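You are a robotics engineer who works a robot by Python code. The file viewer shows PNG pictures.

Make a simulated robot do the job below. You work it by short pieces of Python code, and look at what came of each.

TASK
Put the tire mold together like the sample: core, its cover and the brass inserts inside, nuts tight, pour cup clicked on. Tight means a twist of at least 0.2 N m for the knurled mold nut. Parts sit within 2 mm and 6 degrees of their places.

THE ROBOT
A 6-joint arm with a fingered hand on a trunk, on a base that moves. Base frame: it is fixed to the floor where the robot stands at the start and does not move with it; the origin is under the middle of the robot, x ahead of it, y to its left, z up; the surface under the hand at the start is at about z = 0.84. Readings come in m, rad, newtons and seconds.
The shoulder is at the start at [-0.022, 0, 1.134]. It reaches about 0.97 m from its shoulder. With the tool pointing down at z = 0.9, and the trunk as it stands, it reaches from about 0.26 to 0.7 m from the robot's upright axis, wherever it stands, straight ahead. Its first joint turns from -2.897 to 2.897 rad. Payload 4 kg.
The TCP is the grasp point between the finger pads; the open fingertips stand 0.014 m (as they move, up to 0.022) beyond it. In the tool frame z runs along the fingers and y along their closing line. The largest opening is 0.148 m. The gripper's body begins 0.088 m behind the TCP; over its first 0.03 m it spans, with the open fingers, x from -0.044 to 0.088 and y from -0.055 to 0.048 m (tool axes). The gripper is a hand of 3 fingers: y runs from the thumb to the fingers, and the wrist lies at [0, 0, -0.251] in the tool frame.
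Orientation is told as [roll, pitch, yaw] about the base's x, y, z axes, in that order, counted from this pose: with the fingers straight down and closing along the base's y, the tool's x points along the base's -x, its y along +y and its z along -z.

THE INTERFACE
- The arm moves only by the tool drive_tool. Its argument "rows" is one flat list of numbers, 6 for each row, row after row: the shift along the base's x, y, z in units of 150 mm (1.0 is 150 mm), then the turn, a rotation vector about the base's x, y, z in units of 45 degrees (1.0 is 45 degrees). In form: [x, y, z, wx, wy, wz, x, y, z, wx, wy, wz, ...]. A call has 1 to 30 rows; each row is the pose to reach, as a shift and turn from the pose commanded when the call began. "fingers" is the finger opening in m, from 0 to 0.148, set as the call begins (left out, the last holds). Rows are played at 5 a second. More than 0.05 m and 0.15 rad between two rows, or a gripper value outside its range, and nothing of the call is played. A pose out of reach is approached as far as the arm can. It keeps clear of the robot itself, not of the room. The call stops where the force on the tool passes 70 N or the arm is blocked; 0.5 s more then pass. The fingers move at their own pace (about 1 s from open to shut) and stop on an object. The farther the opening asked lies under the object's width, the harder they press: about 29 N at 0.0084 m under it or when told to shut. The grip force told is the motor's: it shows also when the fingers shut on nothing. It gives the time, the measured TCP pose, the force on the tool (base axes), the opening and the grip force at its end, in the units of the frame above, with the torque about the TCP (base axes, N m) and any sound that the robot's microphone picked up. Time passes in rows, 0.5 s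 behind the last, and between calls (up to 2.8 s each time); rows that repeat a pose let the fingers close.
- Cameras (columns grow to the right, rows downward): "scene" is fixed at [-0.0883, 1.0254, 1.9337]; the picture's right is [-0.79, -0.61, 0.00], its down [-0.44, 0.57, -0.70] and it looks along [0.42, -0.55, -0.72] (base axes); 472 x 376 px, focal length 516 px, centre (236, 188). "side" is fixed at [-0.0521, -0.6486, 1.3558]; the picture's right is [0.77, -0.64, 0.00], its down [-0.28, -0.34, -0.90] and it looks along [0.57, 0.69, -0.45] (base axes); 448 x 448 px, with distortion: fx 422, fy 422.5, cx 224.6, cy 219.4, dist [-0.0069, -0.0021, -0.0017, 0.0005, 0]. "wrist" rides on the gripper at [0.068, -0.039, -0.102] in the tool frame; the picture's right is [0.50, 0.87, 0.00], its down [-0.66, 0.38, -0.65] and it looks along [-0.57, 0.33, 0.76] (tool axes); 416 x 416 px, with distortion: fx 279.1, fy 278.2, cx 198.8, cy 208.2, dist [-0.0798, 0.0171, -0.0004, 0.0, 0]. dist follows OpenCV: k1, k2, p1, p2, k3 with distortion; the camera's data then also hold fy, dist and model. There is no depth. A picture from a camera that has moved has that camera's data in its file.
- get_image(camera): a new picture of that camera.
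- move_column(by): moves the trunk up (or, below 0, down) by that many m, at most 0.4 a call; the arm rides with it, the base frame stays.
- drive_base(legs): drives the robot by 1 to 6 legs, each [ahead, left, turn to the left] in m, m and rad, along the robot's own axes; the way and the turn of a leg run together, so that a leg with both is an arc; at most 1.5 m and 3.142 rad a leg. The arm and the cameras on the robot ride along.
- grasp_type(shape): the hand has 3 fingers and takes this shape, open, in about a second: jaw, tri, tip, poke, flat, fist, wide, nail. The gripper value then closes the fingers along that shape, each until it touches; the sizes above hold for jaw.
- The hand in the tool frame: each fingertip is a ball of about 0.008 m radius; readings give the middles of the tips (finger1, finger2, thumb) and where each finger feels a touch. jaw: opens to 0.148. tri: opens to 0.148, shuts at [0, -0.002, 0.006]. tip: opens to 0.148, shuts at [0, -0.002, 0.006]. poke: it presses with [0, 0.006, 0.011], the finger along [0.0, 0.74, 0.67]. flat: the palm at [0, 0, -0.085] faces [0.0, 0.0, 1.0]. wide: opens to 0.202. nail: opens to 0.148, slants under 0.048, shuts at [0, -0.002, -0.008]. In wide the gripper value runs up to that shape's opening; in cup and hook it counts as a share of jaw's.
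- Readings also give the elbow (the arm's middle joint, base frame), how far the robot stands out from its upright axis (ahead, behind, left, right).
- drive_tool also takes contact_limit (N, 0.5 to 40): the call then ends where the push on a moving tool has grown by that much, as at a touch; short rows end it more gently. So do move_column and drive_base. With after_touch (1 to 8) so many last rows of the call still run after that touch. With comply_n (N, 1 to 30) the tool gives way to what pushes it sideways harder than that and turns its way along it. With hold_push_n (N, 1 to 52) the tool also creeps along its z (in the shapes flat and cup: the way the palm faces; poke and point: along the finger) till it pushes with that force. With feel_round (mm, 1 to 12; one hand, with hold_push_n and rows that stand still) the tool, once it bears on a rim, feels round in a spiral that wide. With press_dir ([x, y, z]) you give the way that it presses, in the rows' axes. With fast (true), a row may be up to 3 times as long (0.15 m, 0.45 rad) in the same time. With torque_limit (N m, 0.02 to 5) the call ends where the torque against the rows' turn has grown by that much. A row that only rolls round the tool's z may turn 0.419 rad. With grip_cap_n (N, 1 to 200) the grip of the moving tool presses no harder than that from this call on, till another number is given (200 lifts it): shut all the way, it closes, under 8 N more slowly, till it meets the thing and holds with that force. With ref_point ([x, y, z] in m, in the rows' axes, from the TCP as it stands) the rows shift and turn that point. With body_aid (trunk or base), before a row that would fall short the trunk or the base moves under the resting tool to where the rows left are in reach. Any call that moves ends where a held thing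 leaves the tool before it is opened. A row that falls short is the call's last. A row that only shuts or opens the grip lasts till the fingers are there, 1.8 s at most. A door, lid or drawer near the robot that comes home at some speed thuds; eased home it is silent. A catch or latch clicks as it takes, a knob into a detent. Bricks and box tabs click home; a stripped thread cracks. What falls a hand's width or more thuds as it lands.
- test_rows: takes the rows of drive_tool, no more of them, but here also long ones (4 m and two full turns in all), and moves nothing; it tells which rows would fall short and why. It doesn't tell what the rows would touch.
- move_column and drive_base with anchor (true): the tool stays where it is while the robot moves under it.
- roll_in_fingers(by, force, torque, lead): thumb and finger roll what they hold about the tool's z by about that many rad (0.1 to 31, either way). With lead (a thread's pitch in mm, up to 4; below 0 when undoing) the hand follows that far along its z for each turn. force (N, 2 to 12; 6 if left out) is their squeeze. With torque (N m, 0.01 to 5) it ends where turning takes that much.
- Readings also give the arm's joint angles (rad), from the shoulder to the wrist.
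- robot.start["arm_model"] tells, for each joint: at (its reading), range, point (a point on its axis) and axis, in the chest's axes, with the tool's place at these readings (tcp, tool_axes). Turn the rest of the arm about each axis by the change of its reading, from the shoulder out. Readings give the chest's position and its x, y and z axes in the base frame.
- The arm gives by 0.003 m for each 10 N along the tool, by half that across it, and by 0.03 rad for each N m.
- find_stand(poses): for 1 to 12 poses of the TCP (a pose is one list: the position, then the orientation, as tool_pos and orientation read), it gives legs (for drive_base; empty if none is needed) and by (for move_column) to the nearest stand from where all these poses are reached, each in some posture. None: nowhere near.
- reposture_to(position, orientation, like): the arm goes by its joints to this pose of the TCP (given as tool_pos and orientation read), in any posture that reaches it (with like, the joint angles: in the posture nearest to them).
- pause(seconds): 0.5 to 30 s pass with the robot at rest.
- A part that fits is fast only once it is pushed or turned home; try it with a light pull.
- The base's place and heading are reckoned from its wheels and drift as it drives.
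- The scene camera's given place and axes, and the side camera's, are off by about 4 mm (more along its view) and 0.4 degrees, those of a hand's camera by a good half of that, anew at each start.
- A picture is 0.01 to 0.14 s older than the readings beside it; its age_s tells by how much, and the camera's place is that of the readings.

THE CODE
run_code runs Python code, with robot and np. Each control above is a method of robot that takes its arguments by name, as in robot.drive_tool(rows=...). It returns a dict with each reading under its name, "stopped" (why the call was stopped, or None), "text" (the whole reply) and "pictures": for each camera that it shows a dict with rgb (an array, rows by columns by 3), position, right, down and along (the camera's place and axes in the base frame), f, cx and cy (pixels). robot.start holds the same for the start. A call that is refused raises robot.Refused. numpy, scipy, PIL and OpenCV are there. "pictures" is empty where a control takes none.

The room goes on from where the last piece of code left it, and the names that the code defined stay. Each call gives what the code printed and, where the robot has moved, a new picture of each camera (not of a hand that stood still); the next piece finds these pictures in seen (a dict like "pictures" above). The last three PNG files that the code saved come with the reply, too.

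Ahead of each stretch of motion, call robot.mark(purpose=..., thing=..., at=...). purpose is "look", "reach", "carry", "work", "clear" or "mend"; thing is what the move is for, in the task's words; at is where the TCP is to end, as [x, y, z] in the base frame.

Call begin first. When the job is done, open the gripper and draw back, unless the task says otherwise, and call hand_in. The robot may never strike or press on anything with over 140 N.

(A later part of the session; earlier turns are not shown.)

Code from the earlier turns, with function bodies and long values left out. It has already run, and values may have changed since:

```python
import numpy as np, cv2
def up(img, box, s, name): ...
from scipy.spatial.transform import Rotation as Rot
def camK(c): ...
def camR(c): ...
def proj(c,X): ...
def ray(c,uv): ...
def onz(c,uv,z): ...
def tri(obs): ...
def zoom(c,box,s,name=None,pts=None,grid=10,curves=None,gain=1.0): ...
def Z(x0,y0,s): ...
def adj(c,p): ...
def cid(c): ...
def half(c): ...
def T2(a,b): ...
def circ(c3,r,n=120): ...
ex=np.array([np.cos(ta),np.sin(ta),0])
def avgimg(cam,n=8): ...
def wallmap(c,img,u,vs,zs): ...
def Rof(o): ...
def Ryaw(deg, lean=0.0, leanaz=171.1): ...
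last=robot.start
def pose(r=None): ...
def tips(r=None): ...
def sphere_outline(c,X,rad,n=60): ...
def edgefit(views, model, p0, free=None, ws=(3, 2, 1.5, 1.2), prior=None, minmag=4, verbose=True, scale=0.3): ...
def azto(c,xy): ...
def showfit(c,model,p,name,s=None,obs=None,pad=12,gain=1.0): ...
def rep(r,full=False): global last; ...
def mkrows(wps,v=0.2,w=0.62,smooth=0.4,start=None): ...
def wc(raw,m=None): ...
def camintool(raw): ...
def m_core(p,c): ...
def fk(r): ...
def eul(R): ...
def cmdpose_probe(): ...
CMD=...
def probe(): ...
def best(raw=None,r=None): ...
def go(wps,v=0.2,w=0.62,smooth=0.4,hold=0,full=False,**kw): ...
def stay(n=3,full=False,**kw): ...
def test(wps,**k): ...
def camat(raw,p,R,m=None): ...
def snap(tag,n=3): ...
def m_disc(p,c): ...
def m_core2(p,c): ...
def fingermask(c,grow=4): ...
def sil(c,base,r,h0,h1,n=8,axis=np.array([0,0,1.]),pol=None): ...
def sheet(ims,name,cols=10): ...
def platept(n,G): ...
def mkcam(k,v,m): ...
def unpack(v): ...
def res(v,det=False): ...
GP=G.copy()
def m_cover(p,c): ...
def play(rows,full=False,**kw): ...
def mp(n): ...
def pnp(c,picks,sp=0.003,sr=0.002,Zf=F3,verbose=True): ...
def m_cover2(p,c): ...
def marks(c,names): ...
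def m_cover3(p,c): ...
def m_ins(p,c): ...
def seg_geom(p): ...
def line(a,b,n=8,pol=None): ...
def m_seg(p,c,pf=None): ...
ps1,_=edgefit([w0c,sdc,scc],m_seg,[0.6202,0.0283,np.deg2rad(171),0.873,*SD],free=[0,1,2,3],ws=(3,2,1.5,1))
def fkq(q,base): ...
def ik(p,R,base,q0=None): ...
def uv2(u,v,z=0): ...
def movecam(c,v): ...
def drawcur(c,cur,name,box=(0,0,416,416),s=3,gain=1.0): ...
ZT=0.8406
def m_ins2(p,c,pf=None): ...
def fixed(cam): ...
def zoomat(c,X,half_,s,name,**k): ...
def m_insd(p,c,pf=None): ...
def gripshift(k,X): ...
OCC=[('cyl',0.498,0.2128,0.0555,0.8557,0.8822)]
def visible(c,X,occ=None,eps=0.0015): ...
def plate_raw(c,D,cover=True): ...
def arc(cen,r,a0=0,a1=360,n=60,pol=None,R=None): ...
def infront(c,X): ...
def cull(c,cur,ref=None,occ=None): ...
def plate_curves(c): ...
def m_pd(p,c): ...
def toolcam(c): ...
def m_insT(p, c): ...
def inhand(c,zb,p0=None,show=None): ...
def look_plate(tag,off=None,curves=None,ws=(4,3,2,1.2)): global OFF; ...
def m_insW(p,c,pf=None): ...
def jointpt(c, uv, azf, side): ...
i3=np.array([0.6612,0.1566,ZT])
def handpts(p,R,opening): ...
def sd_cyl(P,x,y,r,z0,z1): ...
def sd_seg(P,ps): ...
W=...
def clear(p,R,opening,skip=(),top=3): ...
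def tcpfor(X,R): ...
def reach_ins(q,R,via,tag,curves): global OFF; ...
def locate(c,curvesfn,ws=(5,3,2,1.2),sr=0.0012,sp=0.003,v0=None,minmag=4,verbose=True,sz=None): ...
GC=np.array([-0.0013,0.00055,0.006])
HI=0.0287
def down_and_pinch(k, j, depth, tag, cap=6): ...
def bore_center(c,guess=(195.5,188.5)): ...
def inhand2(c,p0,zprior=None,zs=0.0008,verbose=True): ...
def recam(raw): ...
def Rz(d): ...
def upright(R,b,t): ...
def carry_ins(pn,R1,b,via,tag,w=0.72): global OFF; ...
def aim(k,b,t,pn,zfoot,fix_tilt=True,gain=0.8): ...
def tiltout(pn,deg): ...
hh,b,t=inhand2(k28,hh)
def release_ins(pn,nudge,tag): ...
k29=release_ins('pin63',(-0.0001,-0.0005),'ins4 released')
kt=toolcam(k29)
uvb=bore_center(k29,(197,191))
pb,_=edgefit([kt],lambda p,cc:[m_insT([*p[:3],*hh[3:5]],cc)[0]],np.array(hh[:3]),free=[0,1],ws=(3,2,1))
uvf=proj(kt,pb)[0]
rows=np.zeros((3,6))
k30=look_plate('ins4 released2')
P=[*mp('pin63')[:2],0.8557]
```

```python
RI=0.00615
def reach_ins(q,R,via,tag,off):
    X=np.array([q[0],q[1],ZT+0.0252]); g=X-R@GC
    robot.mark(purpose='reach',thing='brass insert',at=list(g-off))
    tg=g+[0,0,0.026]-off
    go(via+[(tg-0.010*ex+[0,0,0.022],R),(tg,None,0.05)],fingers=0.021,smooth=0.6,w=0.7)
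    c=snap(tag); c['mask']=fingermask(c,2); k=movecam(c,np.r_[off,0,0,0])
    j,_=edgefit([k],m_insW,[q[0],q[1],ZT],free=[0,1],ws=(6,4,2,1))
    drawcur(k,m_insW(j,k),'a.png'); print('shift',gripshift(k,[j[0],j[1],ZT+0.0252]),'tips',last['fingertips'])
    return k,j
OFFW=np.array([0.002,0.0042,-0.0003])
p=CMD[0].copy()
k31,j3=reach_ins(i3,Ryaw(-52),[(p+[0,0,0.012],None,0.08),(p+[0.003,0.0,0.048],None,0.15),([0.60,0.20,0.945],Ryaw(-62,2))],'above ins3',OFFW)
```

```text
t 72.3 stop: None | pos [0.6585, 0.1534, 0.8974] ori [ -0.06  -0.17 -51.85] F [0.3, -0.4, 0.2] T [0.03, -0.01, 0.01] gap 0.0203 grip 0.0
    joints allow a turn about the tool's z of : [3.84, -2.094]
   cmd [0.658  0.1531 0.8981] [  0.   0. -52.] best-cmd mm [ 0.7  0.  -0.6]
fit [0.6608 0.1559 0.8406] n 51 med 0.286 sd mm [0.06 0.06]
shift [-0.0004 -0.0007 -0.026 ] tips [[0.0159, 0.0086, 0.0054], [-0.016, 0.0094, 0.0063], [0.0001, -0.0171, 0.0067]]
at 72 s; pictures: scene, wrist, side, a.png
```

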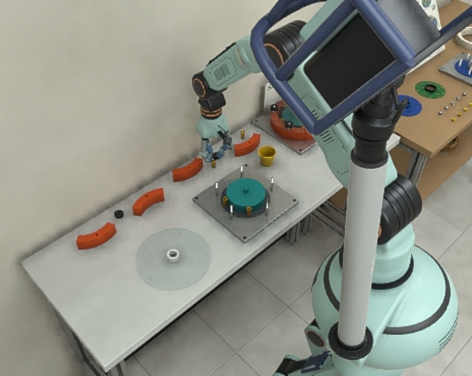

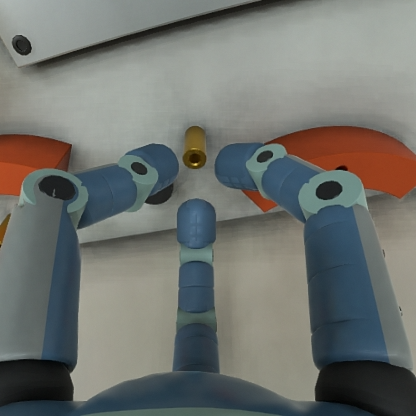

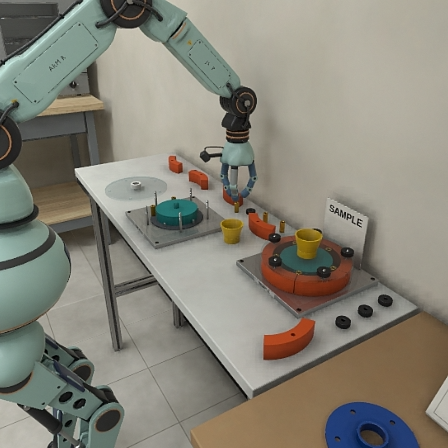

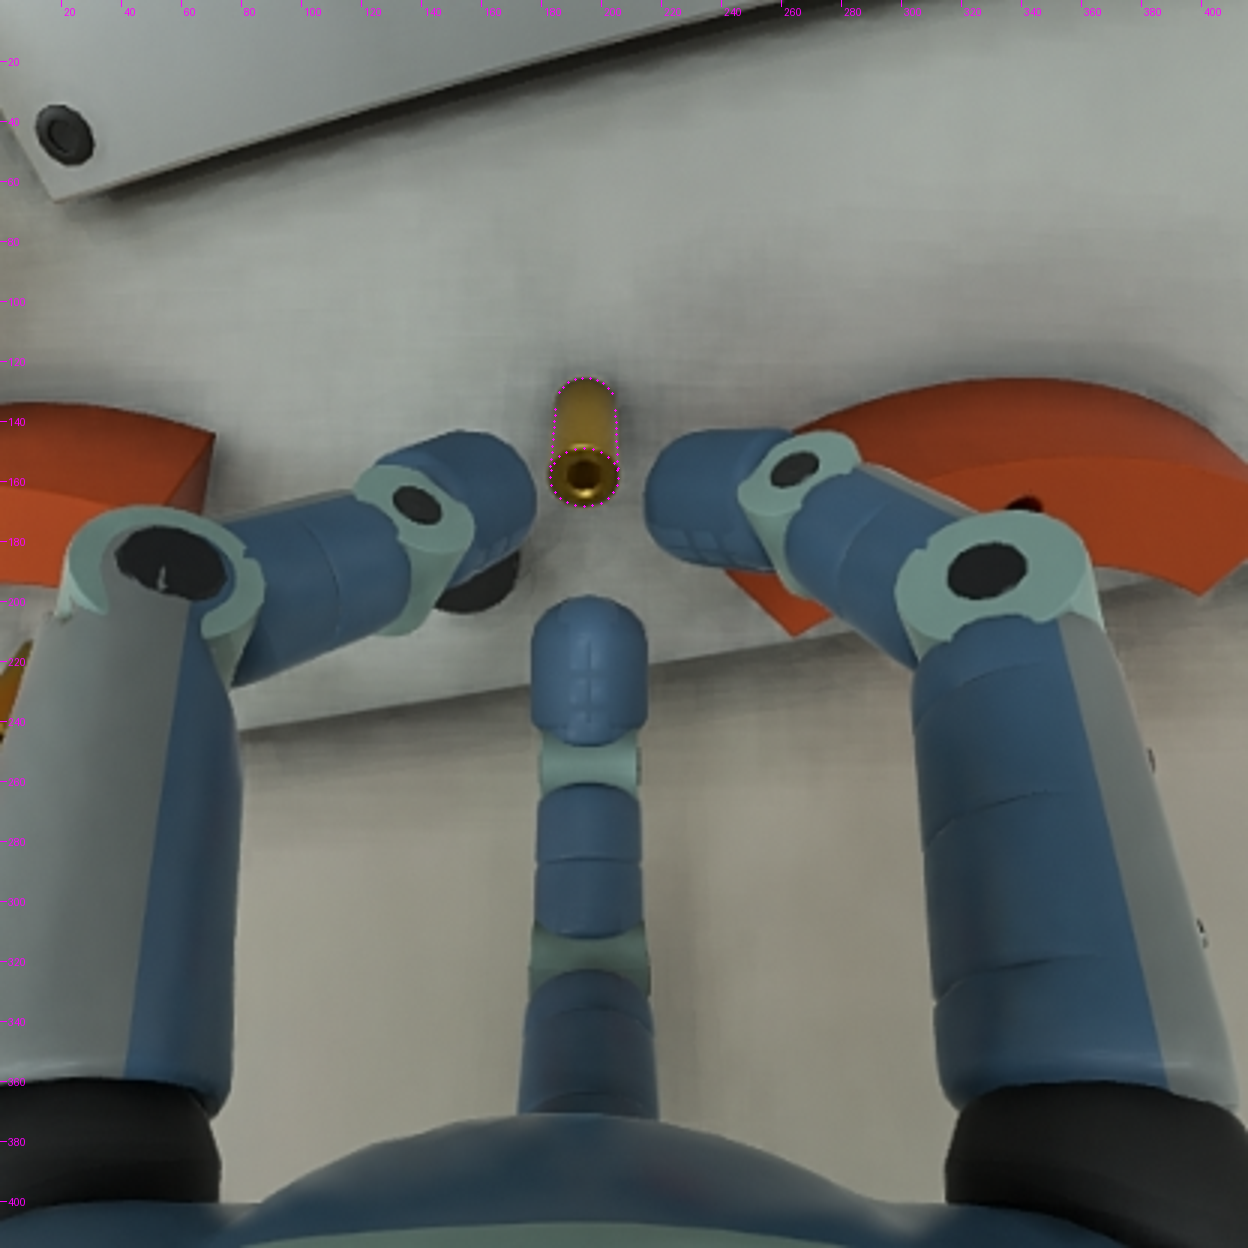

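```python
def down_and_pinch(k,j,depth,tag,cap=6):
    off=k['tp']-CMD[0]; d=gripshift(k,[j[0],j[1],ZT+HI-depth])
    go([(CMD[0]+[d[0]*.85,d[1]*.85,-0.011],None,0.04),(CMD[0]+[d[0]*.85,d[1]*.85,d[2]],None,0.03)],smooth=0.4)
    c=snap(tag); c['mask']=fingermask(c,1); k2=movecam(c,np.r_[off,0,0,0])
    j2,_=edgefit([k2],m_insW,j,free=[0,1],ws=(4,2,1)); e=gripshift(k2,[j2[0],j2[1],ZT+HI-depth]); print('left',np.round(e*1000,2),'bore',bore_center(c,(195.5,186)))
    im1=drawcur(k2,m_insW(j2,k2),None,box=(160,125,235,215),s=8,gain=1.4)
    assert np.abs(e[:2]).max()<0.003
    rows=np.zeros((5,6)); rows[:,:2]=e[:2]*0.7/0.15
    play(rows,fingers=0.0,grip_cap_n=cap)
    c=snap(tag+' gripped'); k3=movecam(c,np.r_[off,0,0,0])
    zb=(k3['tR'].T@(np.array([j2[0],j2[1],ZT])-k3['tp'])); print('foot in tool',zb)
    ax=k3['tR'].T@np.array([0,0,1.]); h,b,t=inhand2(c,[zb[0],zb[1],zb[2],*(zb+ax*HI)[:2]]); kt=toolcam(c)
    im2=drawcur(kt,m_insT(h,kt),None,box=(160,125,235,215),s=8,gain=1.4); sheet([im1,im2],'a.png',2)
    return h,b,t
hh,b,t=down_and_pinch(k31,j3,0.003,'at ins3')
```

```text
t 73.9 stop: None | pos [0.6579, 0.1525, 0.8734] ori [ -0.06  -0.17 -51.85] F [-0.4, 0.8, 0.2] T [0.01, 0.02, -0.03] gap 0.0203 grip 0.1
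    joints allow a turn about the tool's z of : [3.84, -2.094]
   cmd [0.6576 0.1525 0.8726] [  0.   0. -52.] best-cmd mm [ 0.9 -0.2  1.1]
fit [0.6602 0.1572 0.8406] n 46 med 0.285 sd mm [0.07 0.05]
left [-0.66  1.19 -0.  ] bore [196.44   183.9261]
t 75.7 stop: None | pos [0.6574, 0.1516, 0.8741] ori [ -0.06  -0.17 -51.85] F [-0.1, -0.3, 0.6] T [0.0, 0.01, 0.0] gap 0.0098 grip 6.2
    mean force : [0.18, 0.01, 0.08]
    touch : [[0.0046, 0.0037, 0.0052], [-0.006, 0.0032, 0.0056], [-0.001, -0.0058, 0.0047]]
    joints allow a turn about the tool's z of : [3.84, -2.094]
   cmd [0.6571 0.1533 0.8726] [  0.   0. -52.] best-cmd mm [ 0.2 -1.3  1.2]
foot in tool [-0.0008  0.0007  0.0317]
   foot [-1.    0.33 31.51] top [-1.23  0.76  2.81] res [-0.   0.  -0.2  0.   0.2  0.4] bore px [196.  186.7]
at 76 s; pictures: scene, wrist, side, a.png
```

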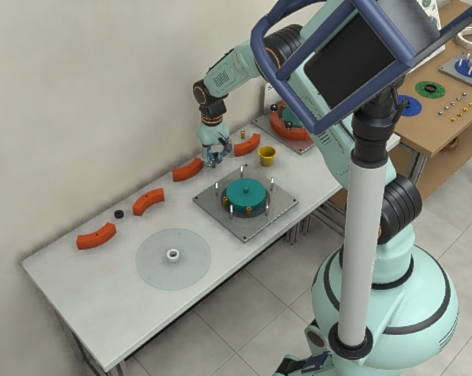

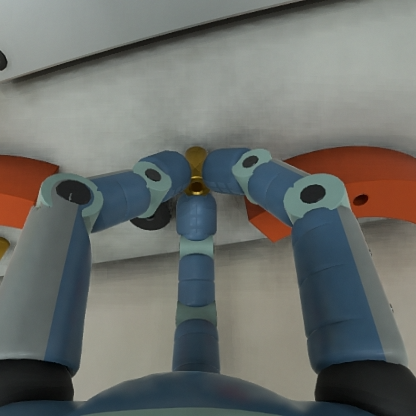

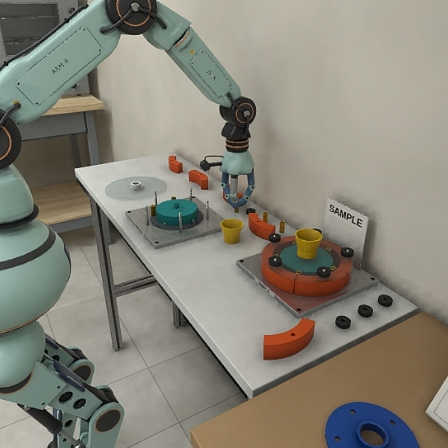

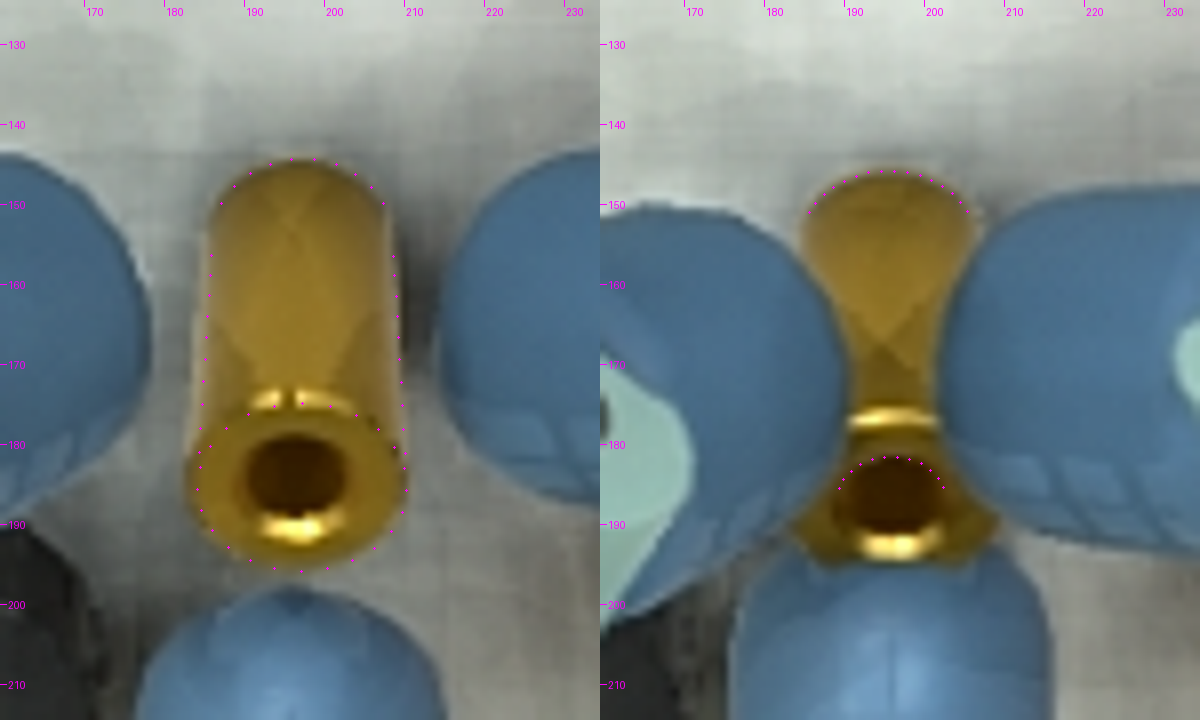

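```python
W.pop('ins3',None)
OFFP=np.array([0.0012,0.0040,-0.0006])
def aim(k,b,t,pn,zfoot,tilt=2.5,gain=0.75):
    R2=tiltout(pn,tilt)@upright(k['tR'],b,t); dR=R2@k['tR'].T
    if Rot.from_matrix(dR).magnitude()<np.deg2rad(1.5): R2=k['tR']; dR=np.eye(3)
    tp2=np.array([*mp(pn)[:2],zfoot])-R2@b
    err=(np.array(mp(pn))-(k['tp']+k['tR']@b)); d=tp2-k['tp']; d[:2]-=(1-gain)*err[:2]
    return CMD[0]+d,dR@CMD[1],tp2,R2
def status(k,pn):
    global hh,b,t
    hh,b,t=inhand2(k,hh); foot=k['tp']+k['tR']@b
    print('need',np.round((mp(pn)-foot)*1000,2),'axis',k['tR']@(t-b)/HI,clear(k['tp'],k['tR'],0.009,skip=('table',))); return mp(pn)-foot
def lower_ins(k,pn,tag):
    pt,Rt,tp2,R2=aim(k,b,t,pn,0.8712)
    go([(np.r_[pt[:2],CMD[0][2]-0.005],Rt,0.02),(pt,None,0.025)],smooth=0.4)
    k=look_plate(tag); e=status(k,pn)
    kt=toolcam(k); sheet([drawcur(k,plate_curves(k),None,s=2),drawcur(kt,m_insT(hh,kt),None,box=(165,120,235,210),s=9,gain=1.6)],'a.png',2); return k,e
pn='pin207'; R1=tiltout(pn,2.5)@upright(Rz(-11)@CMD[1],b,t); p=CMD[0].copy()
k32=carry_ins(pn,R1,b,[(p+[0,0,0.012],None,0.05),(p+[-0.012,0,0.068],None,0.15)],'ins3 over pin')
e=status(k32,pn); assert np.abs(e[:2]).max()<0.005
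k33,e=lower_ins(k32,pn,'ins3 low')
```

```text
t 79.2 stop: None | pos [0.437, 0.1812, 0.9213] ori [  3.5   -0.52 -62.62] F [-0.4, -0.1, -0.4] T [0.01, -0.02, 0.0] gap 0.0088 grip 6.1
    touch : [[0.0055, 0.0035, 0.005], [-0.0057, 0.0028, 0.0055], [-0.0021, -0.0059, 0.0058]]
    joints allow a turn about the tool's z of : [3.84, -2.094]
   cmd [0.4372 0.1807 0.9215] [  3.37  -0.46 -63.02] best-cmd mm [ 0.5  0.4 -0. ]
locate [ 1.4   1.53 -0.67 -0.64  1.48  3.23] n 200
   tool in map [0.4398 0.1862 0.9203] [  3.32  -0.51 -62.49] OFF [ 2.6  5.5 -1.3]
   foot [-0.94  1.11 31.15] top [-1.33  0.51  2.45] res [-0.  -0.  -0.  -0.   0.   0.1] bore px [195.4 187.1]
need [ -2.03  -1.92 -22.4 ] axis [-0.0675 -0.0404  0.9969] [(23.3, 'st171', 'f1'), (23.8, 'core', 'f1'), (26.9, 'st243', 'f2')]
t 80.8 stop: None | pos [0.4373, 0.1808, 0.903] ori [  1.26  -0.92 -63.08] F [-0.5, 1.2, -0.1] T [0.01, 0.02, -0.02] gap 0.0088 grip 5.9
    touch : [[0.0046, 0.0044, 0.0054], [-0.0059, 0.0035, 0.0061], [-0.0023, -0.0057, 0.0057]]
    joints allow a turn about the tool's z of : [3.84, -2.094]
   cmd [0.4365 0.1799 0.9036] [  1.37  -0.77 -63.01] best-cmd mm [ 0.7  0.9 -0.1]
locate [-0.9   0.07  0.43 -0.14  0.83  2.77] n 186
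   tool in map [0.4382 0.1855 0.9027] [  1.22  -0.9  -62.89] OFF [ 1.7  5.6 -0.8]
   foot [-0.84  1.1  31.09] top [-1.42  0.37  2.4 ] res [ 0.   0.   0.1  0.  -0.1 -0.2] bore px [195.  187.1]
need [ 0.47 -0.54 -4.86] axis [-0.0396 -0.0253  0.9989] [(6.8, 'core', 'f1'), (14.5, 'st171', 'f1'), (18.3, 'st243', 'f2')]
at 81 s; pictures: scene, wrist, side, a.png
```

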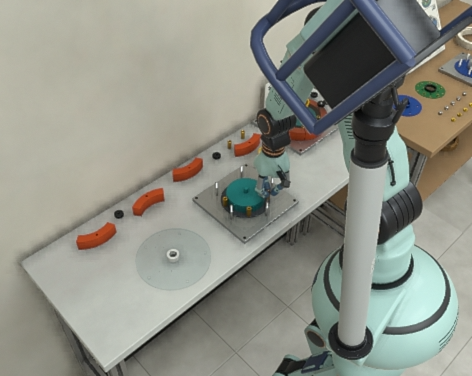

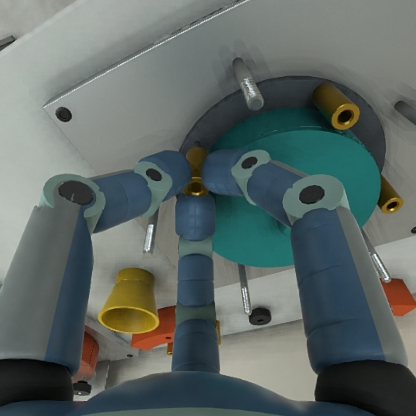

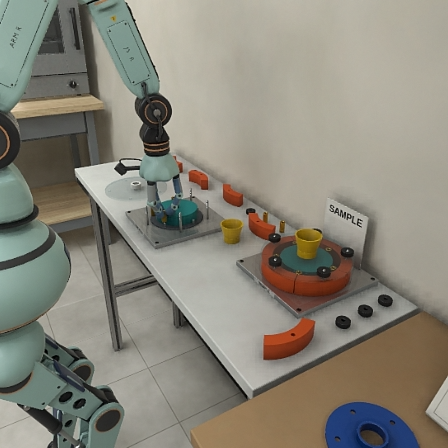

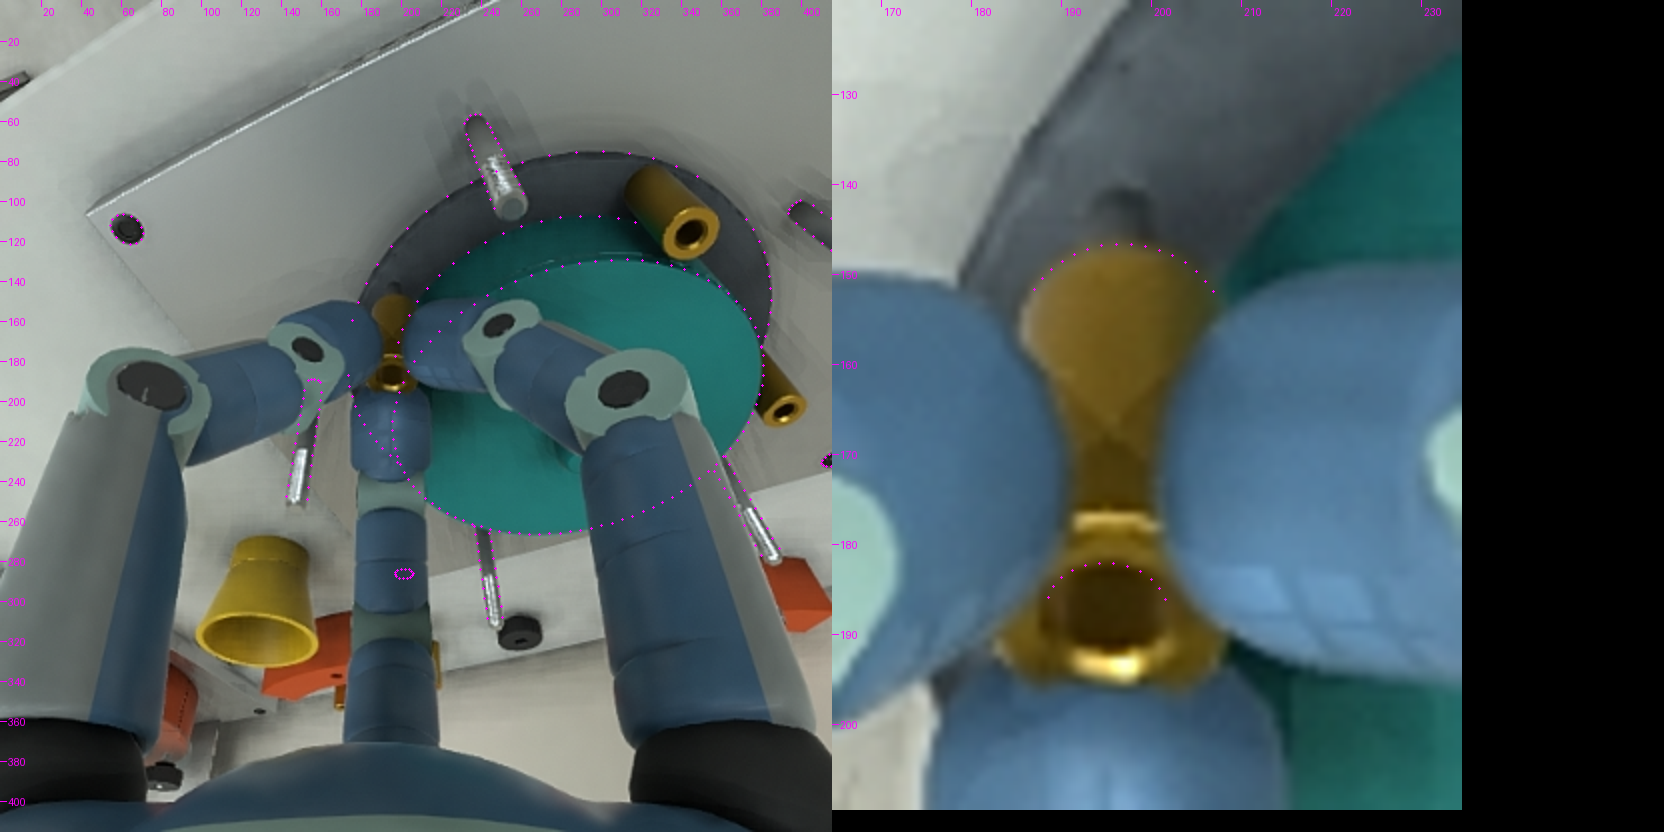

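```python
def finish_ins(k,e,pn,tag):
    go([(CMD[0]+[e[0]*0.6,e[1]*0.6,-0.002],None),(CMD[0]+[e[0]*0.6,e[1]*0.6,e[2]-0.004],None)],v=0.009,smooth=0.2,contact_limit=2.0)
    k=look_plate(tag); e=status(k,pn)
    if np.hypot(*e[:2])>0.0013 or e[2]<-0.0005:
        print('NOT released'); kt=toolcam(k); drawcur(kt,m_insT(hh,kt),'a.png',box=(165,120,235,210),s=9,gain=1.6); return k
    rows=np.zeros((3,6)); rows[:,:2]=e[:2]*0.5/0.15; rows[:,2]=0.0007/0.15
    play(rows,fingers=0.0165)
    k=look_plate(tag+' released'); P=[*mp(pn)[:2],0.8557]
    drawcur(k,m_insW(P,k),'a.png',box=(160,115,240,210),s=11,gain=1.6); W['in'+pn[3:]]=('cyl',*mp(pn)[:2],0.006,0.85,0.8842); OCC.append(('cyl',*mp(pn)[:2],0.0068,0.8557,0.8845)); return k
k34=finish_ins(k33,e,pn,'ins3 on pin')
```

```text
t 82.2 stop: None | pos [0.4357, 0.1799, 0.8959] ori [  1.26  -0.92 -63.08] F [0.7, 0.8, 0.4] T [0.01, 0.02, -0.04] gap 0.0081 grip 5.9
    touch : [[0.0052, 0.0044, 0.0059], [-0.0063, 0.0041, 0.0062], [-0.0007, -0.0064, 0.0056]]
    joints allow a turn about the tool's z of : [3.84, -2.094]
   cmd [0.4368 0.1796 0.8947] [  1.37  -0.77 -63.01] best-cmd mm [-0.4  0.2  0.9]
locate [-0.18 -0.96  0.17 -0.35  0.54  2.93] n 186
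   tool in map [0.4383 0.1842 0.894 ] [  1.25  -0.92 -62.89] OFF [ 1.5  4.6 -0.7]
   foot [-0.77  1.47 31.52] top [-1.21  0.74  2.83] res [-0.  -0.  -0.3 -0.   0.4  0.7] bore px [196.1 186.6]
need [0.04 0.52 4.25] axis [-0.0423 -0.0206  0.9989] [(-0.6, 'core', 'f2'), (13.1, 'st171', 'f1'), (15.0, 'st243', 'f2')]
t 83.6 stop: None | pos [0.4366, 0.1794, 0.8956] ori [  1.26  -0.92 -63.08] F [-0.5, -0.7, 0.8] T [0.0, 0.02, 0.01] gap 0.0155 grip 0.0
    mean force : [-0.55, -0.18, 0.31]
    joints allow a turn about the tool's z of : [3.84, -2.094]
   cmd [0.4368 0.1798 0.8954] [  1.37  -0.77 -63.01] best-cmd mm [ 0.3 -0.4  0.7]
locate [-0.2  -0.42  0.12 -0.49  0.6   2.77] n 183
   tool in map [0.4382 0.184  0.8949] [  1.25  -0.94 -62.9 ] OFF [ 1.3  4.2 -0.5]
at 84 s; pictures: scene, wrist, side, a.png
```

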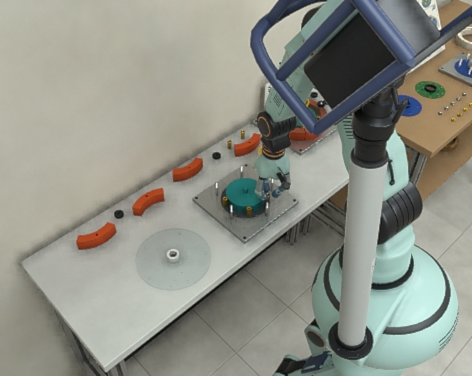

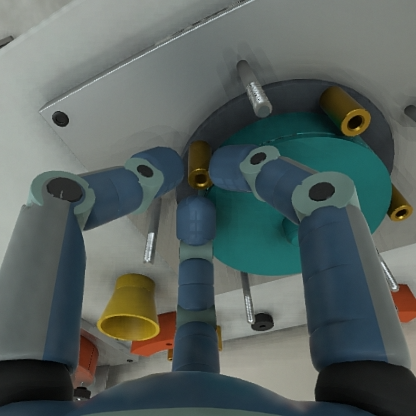

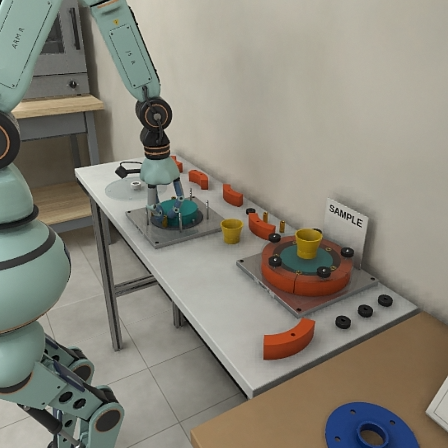

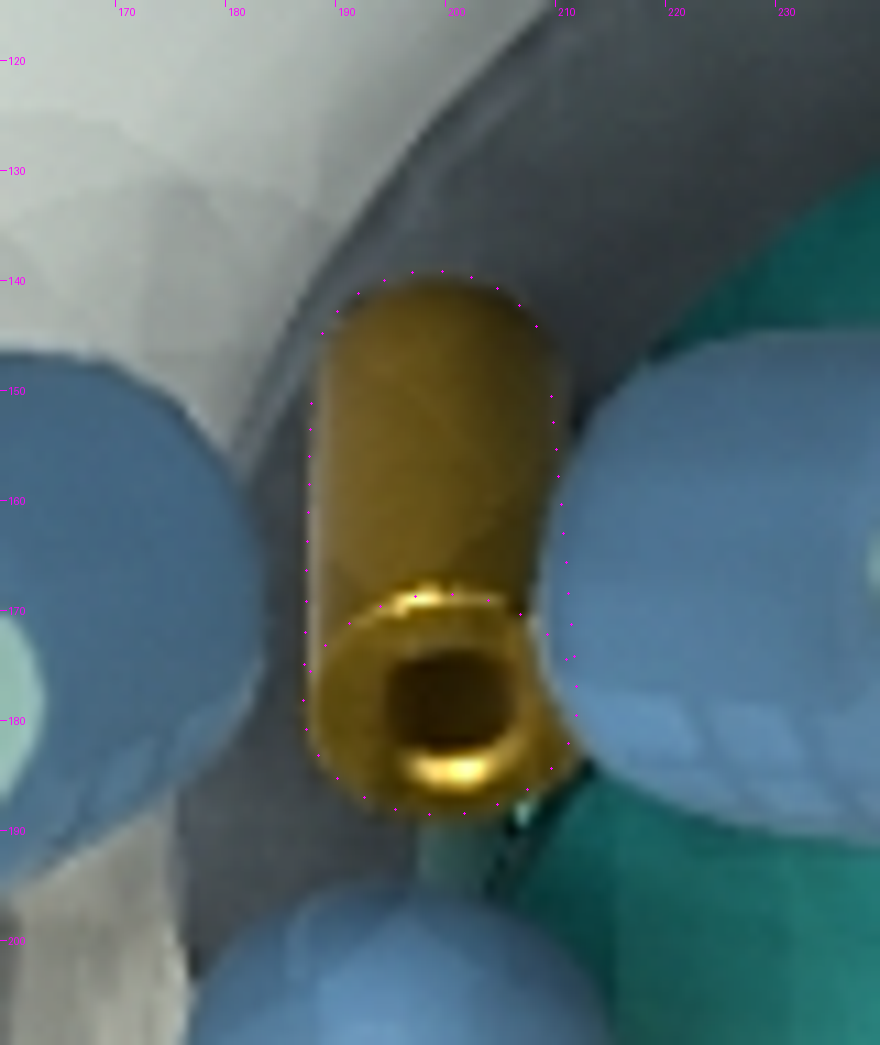

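```python
def seg_grasp(ps,single='f2',depth=0.005,Rc=0.0875):
    o,R=seg_geom(ps); th=np.rad2deg(ps[2]); X=o+R@np.array([Rc,0,0]); X[2]=ZT+0.0323-depth
    yaw=th+180-{'f2':30,'f1':150,'th':270}[single]; yaw=(yaw+180)%360-180
    return X,yaw
X,yaw=seg_grasp(ps1); R=Ryaw(yaw); print(X,yaw,clear(X-R@GC,R,0.046,top=5))
def reach_seg(ps,single,via,tag,off,yaw_add=0):
    X,yaw=seg_grasp(ps,single); R=Ryaw(yaw+yaw_add); g=X-R@GC-off
    robot.mark(purpose='reach',thing='mold segment',at=list(g)); tg=g+[0,0,0.03]
    go(via+[(tg-0.008*ex+[0,0,0.022],R),(tg,None,0.05)],fingers=0.046,smooth=0.6,w=0.72)
    c=snap(tag); c['mask']=fingermask(c,2); k=movecam(c,np.r_[off,0,0,0])
    q,_=edgefit([k],m_seg,ps,free=[0,1,2,3],ws=(6,4,2,1.2)); drawcur(k,m_seg(q,k),'a.png'); return k,q
p=CMD[0].copy(); ps1[3]=ZT+0.0323
k35,q1=reach_seg(ps1,'f2',[(p+[0,0,0.012],None,0.08),(p+[0.002,-0.002,0.05],None,0.15)],'above seg1',OFFW)
```

```text
[0.6169 0.0296 0.8679] -41.02045057265735 [(5.1, 'seg1', 'f2'), (19.3, 'table', 'f1'), (20.2, 'ins1', 'f2'), (24.5, 'cup', 'th'), (27.1, 'ins2', 'f2')]
t 86.9 stop: None | pos [0.6123, 0.0252, 0.9048] ori [  0.    -0.06 -41.14] F [0.2, -0.8, -0.5] T [0.02, 0.02, -0.02] gap 0.0457 grip 0.2
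    joints allow a turn about the tool's z of : [4.363, -1.571]
   cmd [0.6136 0.0259 0.9042] [  0.     0.   -41.02] best-cmd mm [-0.6 -0.4  1.1]
fit [0.6216 0.0282 2.9558 0.8726 0.071  0.0942 0.0323 0.623  0.083 ] n 59 med 0.106 sd mm [0.18 0.12 2.   0.27]
at 87 s; pictures: scene, wrist, side, a.png
```

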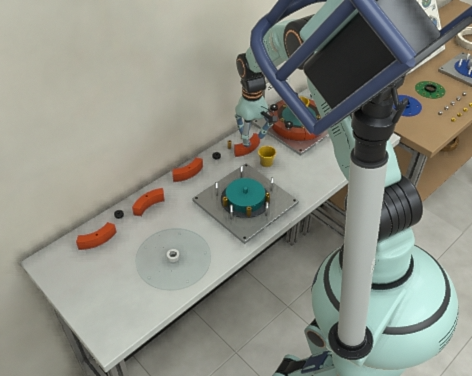

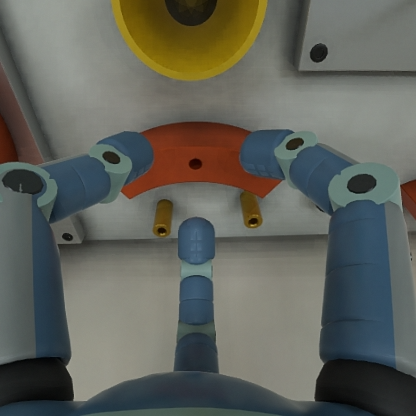

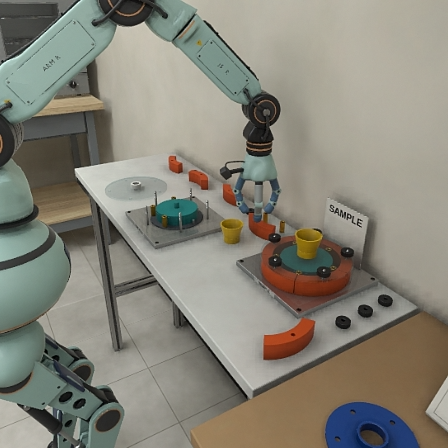

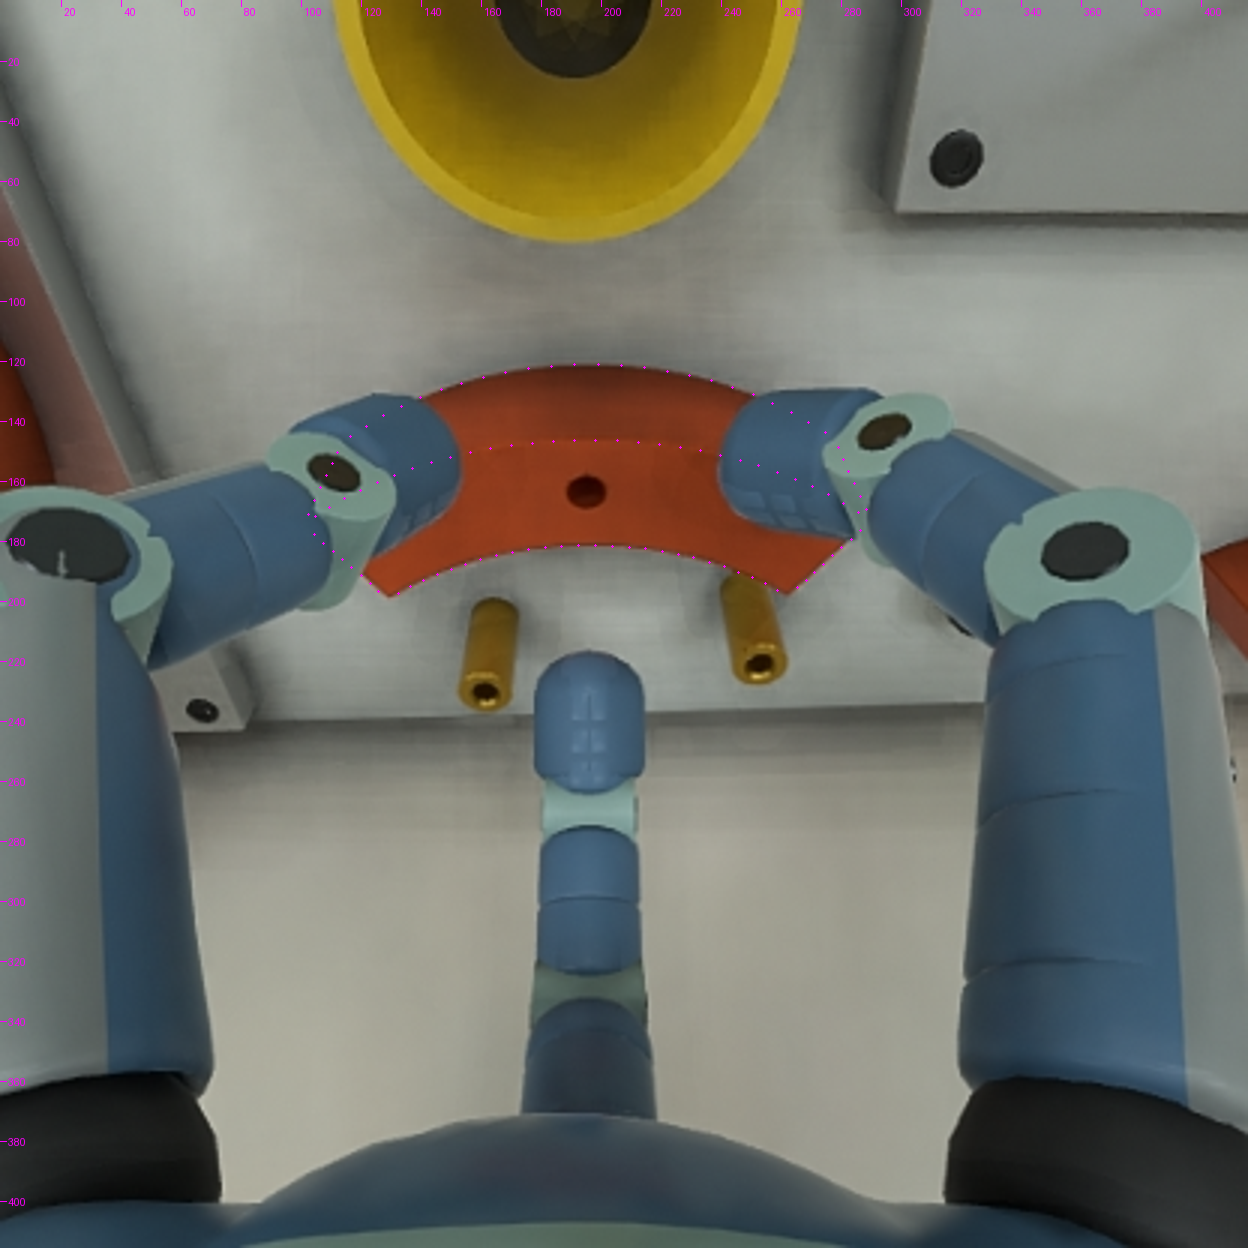

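```python
RH=0.0036
def m_segh(p,c,pf=None):
    o,R=seg_geom(p); return m_seg(p,c,pf)+[arc(o+R@np.array([p[8],0,0]),RH,n=20,R=R)]
qq,_=edgefit([k35],m_segh,q1,free=[0,1,2,4,5,6,7],ws=(2,1.2))
def m_hole(p,c): return [arc(p[:3],p[3],n=24)]
ph_,_=edgefit([k35],m_hole,[*qq[:2],qq[3],0.0036],free=[0,1,3],ws=(2,1.2))
def down_grip_seg(k,q,single,tag,yaw_add=0,cap=14):
    off=k['tp']-CMD[0]; q=q.copy(); X,yaw=seg_grasp(q,single); X[2]=q[3]-0.005
    dyaw=(yaw+yaw_add-eul(k['tR'])[2]+180)%360-180; R=Rz(dyaw)@CMD[1]; d=X-(k['tp']+Rz(dyaw)@k['tR']@GC); print('shift',np.round(d*1000,1),round(dyaw,2))
    go([(CMD[0]+[d[0],d[1],-0.012],R,0.05),(CMD[0]+d,None,0.04)],smooth=0.4)
    stay(5,fingers=0.02,grip_cap_n=cap); print(last['fingertips'])
    c=snap(tag); c['mask']=fingermask(c,2); k2=movecam(c,np.r_[off,0,0,0])
    q2,_=edgefit([k2],m_segh,q,free=[0,1,2,3],ws=(6,4,2,1.2)); drawcur(k2,m_segh(q2,k2),'a.png',box=(60,90,340,260),s=4); return k2,q2
k36,q1g=down_grip_seg(k35,q1,'f2','seg1 gripped')
```

```text
fit [0.6215 0.0283 2.9544 0.8726 0.0708 0.0941 0.0321 0.6225 0.083 ] n 80 med 0.097 sd mm [0.06 0.05 1.37 0.07 0.12 0.27 1.02]
fit [0.6215 0.0283 0.8726 0.0037] n 24 med 0.093 sd mm [0.05 0.05 0.03]
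shift [  0.3  -0.6 -30.4] 0.41
t 88.3 stop: None | pos [0.6127, 0.0243, 0.8746] ori [  0.    -0.11 -40.68] F [0.3, 0.7, 0.5] T [0.0, 0.0, 0.01] gap 0.0457 grip 0.1
    joints allow a turn about the tool's z of : [4.363, -1.571]
   cmd [0.6139 0.0253 0.8738] [  0.     0.   -40.61] best-cmd mm [-0.7 -1.2  0.8]
t 90.1 stop: None | pos [0.6128, 0.0244, 0.8747] ori [  0.    -0.11 -40.68] F [0.2, -0.3, -0.1] T [-0.03, 0.01, 0.0] gap 0.0275 grip 14.1
    mean force : [0.22, 0.15, 0.14]
    touch : [[0.0088, 0.0069, 0.0059], [-0.0171, 0.0092, 0.0055], [-0.0037, -0.0127, 0.0042]]
    joints allow a turn about the tool's z of : [4.363, -1.571]
   cmd [0.6139 0.0253 0.8738] [  0.     0.   -40.61] best-cmd mm [-0.2 -1.3  1.4]
[[0.0129, 0.0059, 0.0031], [-0.0208, 0.0109, 0.0064], [0.0002, -0.0172, 0.0038]]
fit [0.6257 0.0302 2.8929 0.8729 0.071  0.0942 0.0323 0.623  0.083 ] n 39 med 0.295 sd mm [0.28 0.09 2.18 0.26]
at 90 s; pictures: scene, wrist, side, a.png
```

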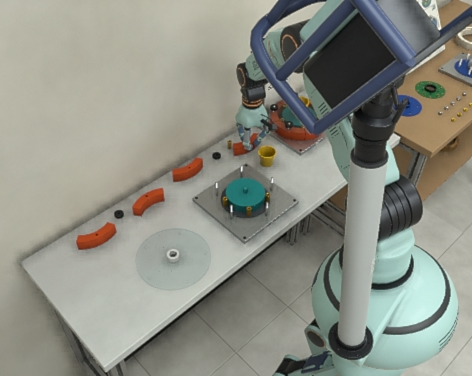

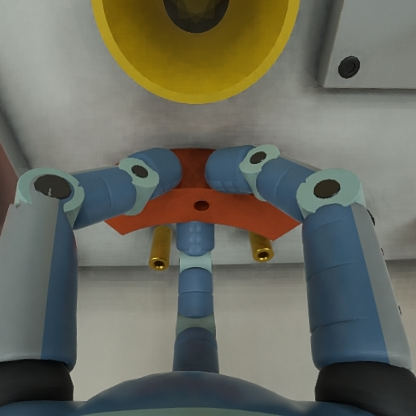

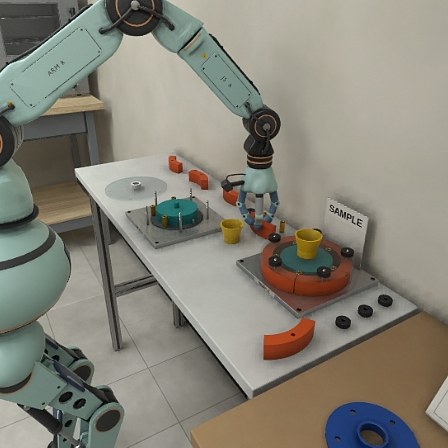

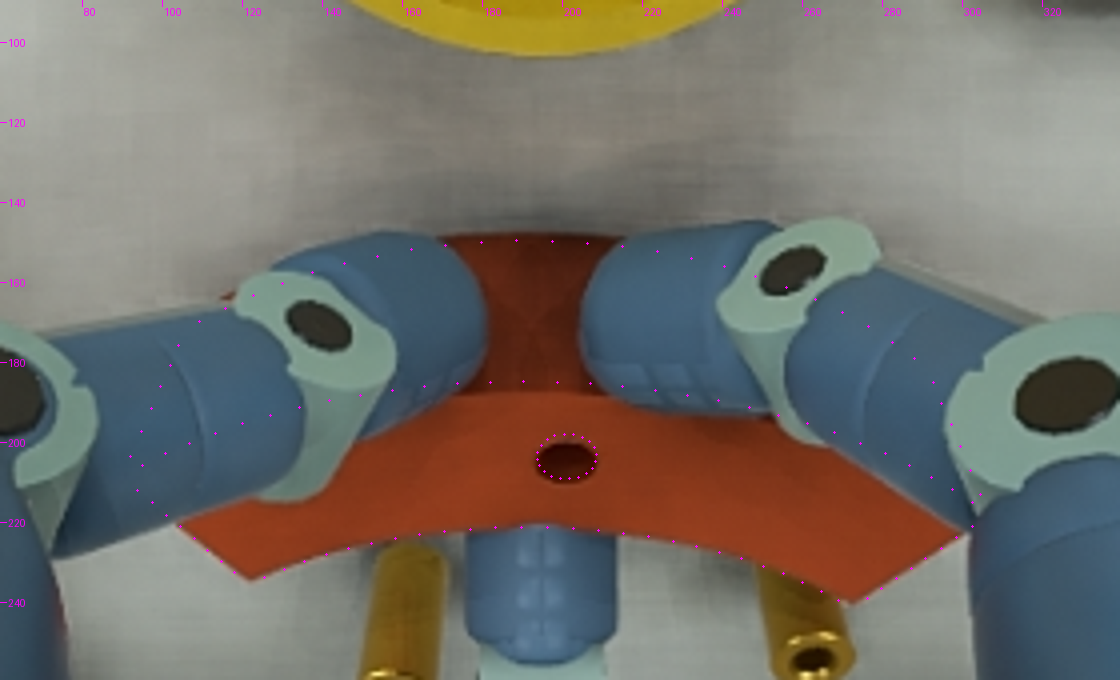

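```python
SD=[0.0708,0.0941,0.0322,0.6225,0.083]; RH=0.0037
def segfull(q): return np.r_[q[:4],SD,q[9:11] if len(q)>9 else [0,0]]
def fmask2(c,grow=1):
    # tighter finger mask without closing: blue, mint and grey finger parts
    hsv=cv2.cvtColor(c['rgb'],cv2.COLOR_RGB2HSV).astype(int); h,s,v=hsv[...,0]*2,hsv[...,1],hsv[...,2]
    m=((h>196)&(h<235)&(s>70))|((h>125)&(h<170)&(s>35)&(s<115)&(v>50))
    m=cv2.morphologyEx(m.astype(np.uint8),cv2.MORPH_OPEN,np.ones((3,3),np.uint8))
    m=cv2.morphologyEx(m,cv2.MORPH_CLOSE,np.ones((5,5),np.uint8))
    m=cv2.dilate(m,np.ones((2*grow+3,2*grow+3),np.uint8)); m[368:]=1
    return m==0
def orange(c,grow=2):
    a=c['rgb'].astype(float); m=(a[...,0]>1.7*a[...,1])&(a[...,0]>2*a[...,2])&(a[...,0]>35)
    return cv2.dilate(m.astype(np.uint8),np.ones((2*grow+1,2*grow+1),np.uint8))>0
def fitseg(k,q,ws=(4,3,2,1.2),free=(0,1,2,3,9,10),verbose=True):
    k2=dict(k); k2['mask']=fmask2(k)&orange(k,3)
    q,obs=edgefit([k2],m_segh,segfull(q),free=list(free),ws=ws,minmag=2,verbose=verbose); return q
q1g=fitseg(k36,q1g); print('tilt deg',np.rad2deg(q1g[9:11]),'yaw',np.rad2deg(q1g[2]))
drawcur(k36,m_segh(q1g,k36),'a.png',box=(80,130,320,260),s=5,gain=1.4)
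```

```text
fit [0.6252 0.0302 2.8971 0.8747 0.0708 0.0941 0.0322 0.6225 0.083  0.0204 0.0785] n 61 med 0.103 sd mm [0.11 0.06 2.91 0.12 2.12 3.07]
tilt deg [1.1658 4.496 ] yaw 165.99007927788514
at 90 s; pictures: a.png
```

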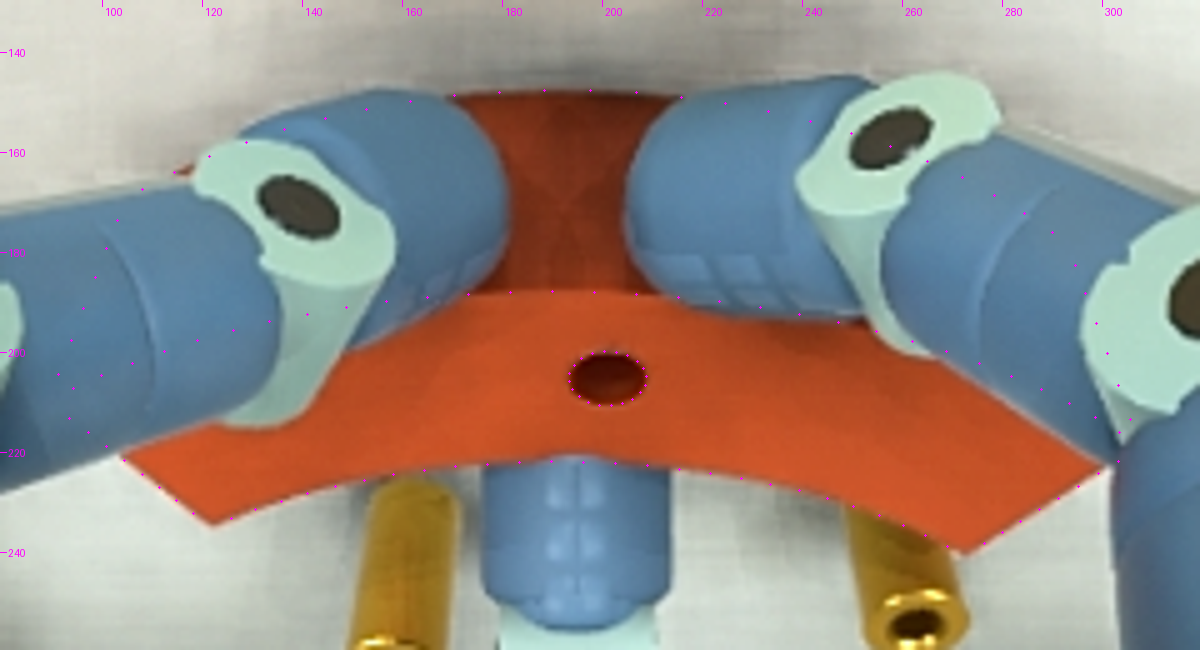

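```python
def seg_T(q):
    o,R=seg_geom(q); return np.array([q[0],q[1],q[3]]),R
def seg_inhand(k,q):
    h,R=seg_T(q); return k['tR'].T@(h-k['tp']),k['tR'].T@R
def seg_from(k,ih):
    h=k['tp']+k['tR']@ih[0]; R=k['tR']@ih[1]; n=R[:,2]; Tl=Rot.align_vectors([n],[[0,0,1]])[0]; Ry=Tl.as_matrix().T@R
    return np.r_[h[0],h[1],np.arctan2(Ry[1,0],Ry[0,0]),h[2],SD,Tl.as_rotvec()[:2]]
def seg_target(ih,a,ztop):
    Rs=Rz(a+np.rad2deg(GP[2])); Rt=Rs@ih[1].T; s=mp('st%d'%a); return np.array([s[0],s[1],ztop])-Rt@ih[0],Rt
ih=seg_inhand(k36,q1g); ZS=0.9065
tp,Rt=seg_target(ih,171,ZS+0.006+0.0322); print(tp,eul(Rt))
OFFP=np.array([0.0015,0.0046,-0.0007]); YOFF=0.2
p=CMD[0].copy(); tg=tp-OFFP; Rc=Rz(-YOFF)@Rt
wps=[(p+[0,0,0.012],None,0.04),(p+[-0.005,0,0.075],None,0.15),(tg+[0.01,-0.01,0.018],Rc),(tg,None,0.03)]
print(test(wps+[(tg+[0,0,-0.05],None)]))
robot.mark(purpose='carry',thing='mold segment',at=list(tg+[0,0,-0.05]))
go(wps,smooth=0.6,grip_cap_n=8); print(last['fingertips'])
W.pop('seg1'); OFF=OFFP.copy()
def look_plate(tag,off=None,curves=None,ws=(4,3,2,1.2),held_orange=False):
    global OFF
    c=snap(tag); c['mask']=fingermask(c,2)
    if held_orange: c['mask']&=~orange(c,2)
    k=locate(movecam(c,np.r_[OFF if off is None else off,0,0,0.003]),curves or plate_curves,ws=ws)
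    OFF=k['tp']-CMD[0]; print('   tool in map',k['tp'],np.round(eul(k['tR']),2),'OFF',np.round(OFF*1000,1)); return k
k37=look_plate('seg1 over stud',ws=(6,4,2,1.2),held_orange=True)
q=fitseg(k37,seg_from(k37,ih)); ih=seg_inhand(k37,q)
def seg_report(q,a):
    o,R=seg_geom(q); h=np.array([q[0],q[1],q[3]]); bt=h-R[:,2]*0.0322; s=mp('st%d'%a)
    print('   top hole-stud',np.round((h-s)[:2]*1000,2),'bottom hole-stud',np.round((bt-s)[:2]*1000,2),'bottom z',round(bt[2],4),'tilt',np.round(np.rad2deg(q[9:11]),2),'yaw err',round((np.rad2deg(q[2]-GP[2])-a+180)%360-180,2))
seg_report(q,171); drawcur(k37,plate_curves(k37)+m_segh(q,k37),'a.png')
```

```text
[0.406  0.2245 0.9429] [  2.0514  -4.293  -35.6749]
every row is in reach

t 93.9 stop: None | pos [0.4048, 0.2198, 0.9429] ori [  1.83  -4.13 -35.92] F [-0.1, -0.1, -0.7] T [0.02, 0.02, 0.0] gap 0.0287 grip 8.1
    touch : [[0.0089, 0.0122, 0.004], [-0.017, 0.0093, 0.006], [-0.0048, -0.0144, 0.0041]]
    joints allow a turn about the tool's z of : [4.189, -1.92]
   cmd [0.4045 0.2199 0.9436] [  2.05  -4.29 -35.87] best-cmd mm [ 0.5 -0.1  0. ]
[[0.015, 0.0084, 0.0039], [-0.021, 0.0112, 0.006], [0.0002, -0.0172, 0.0038]]
locate [-0.06 -0.93 -0.09 -0.04  0.81 -0.26] n 150
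   tool in map [0.406  0.2236 0.9428] [  1.76  -4.06 -35.72] OFF [ 1.4  3.7 -0.8]
fit [ 0.4149  0.2258  2.9778  0.944   0.0708  0.0941  0.0322  0.6225  0.083  -0.0441 -0.0172] n 63 med 0.098 sd mm [0.12 0.05 2.69 0.12 2.02 2.53]
   top hole-stud [-0.18 -0.37] bottom hole-stud [ 0.38 -1.79] bottom z 0.9119 tilt [-2.53 -0.99] yaw err -0.4
at 94 s; pictures: scene, wrist, side, a.png
```

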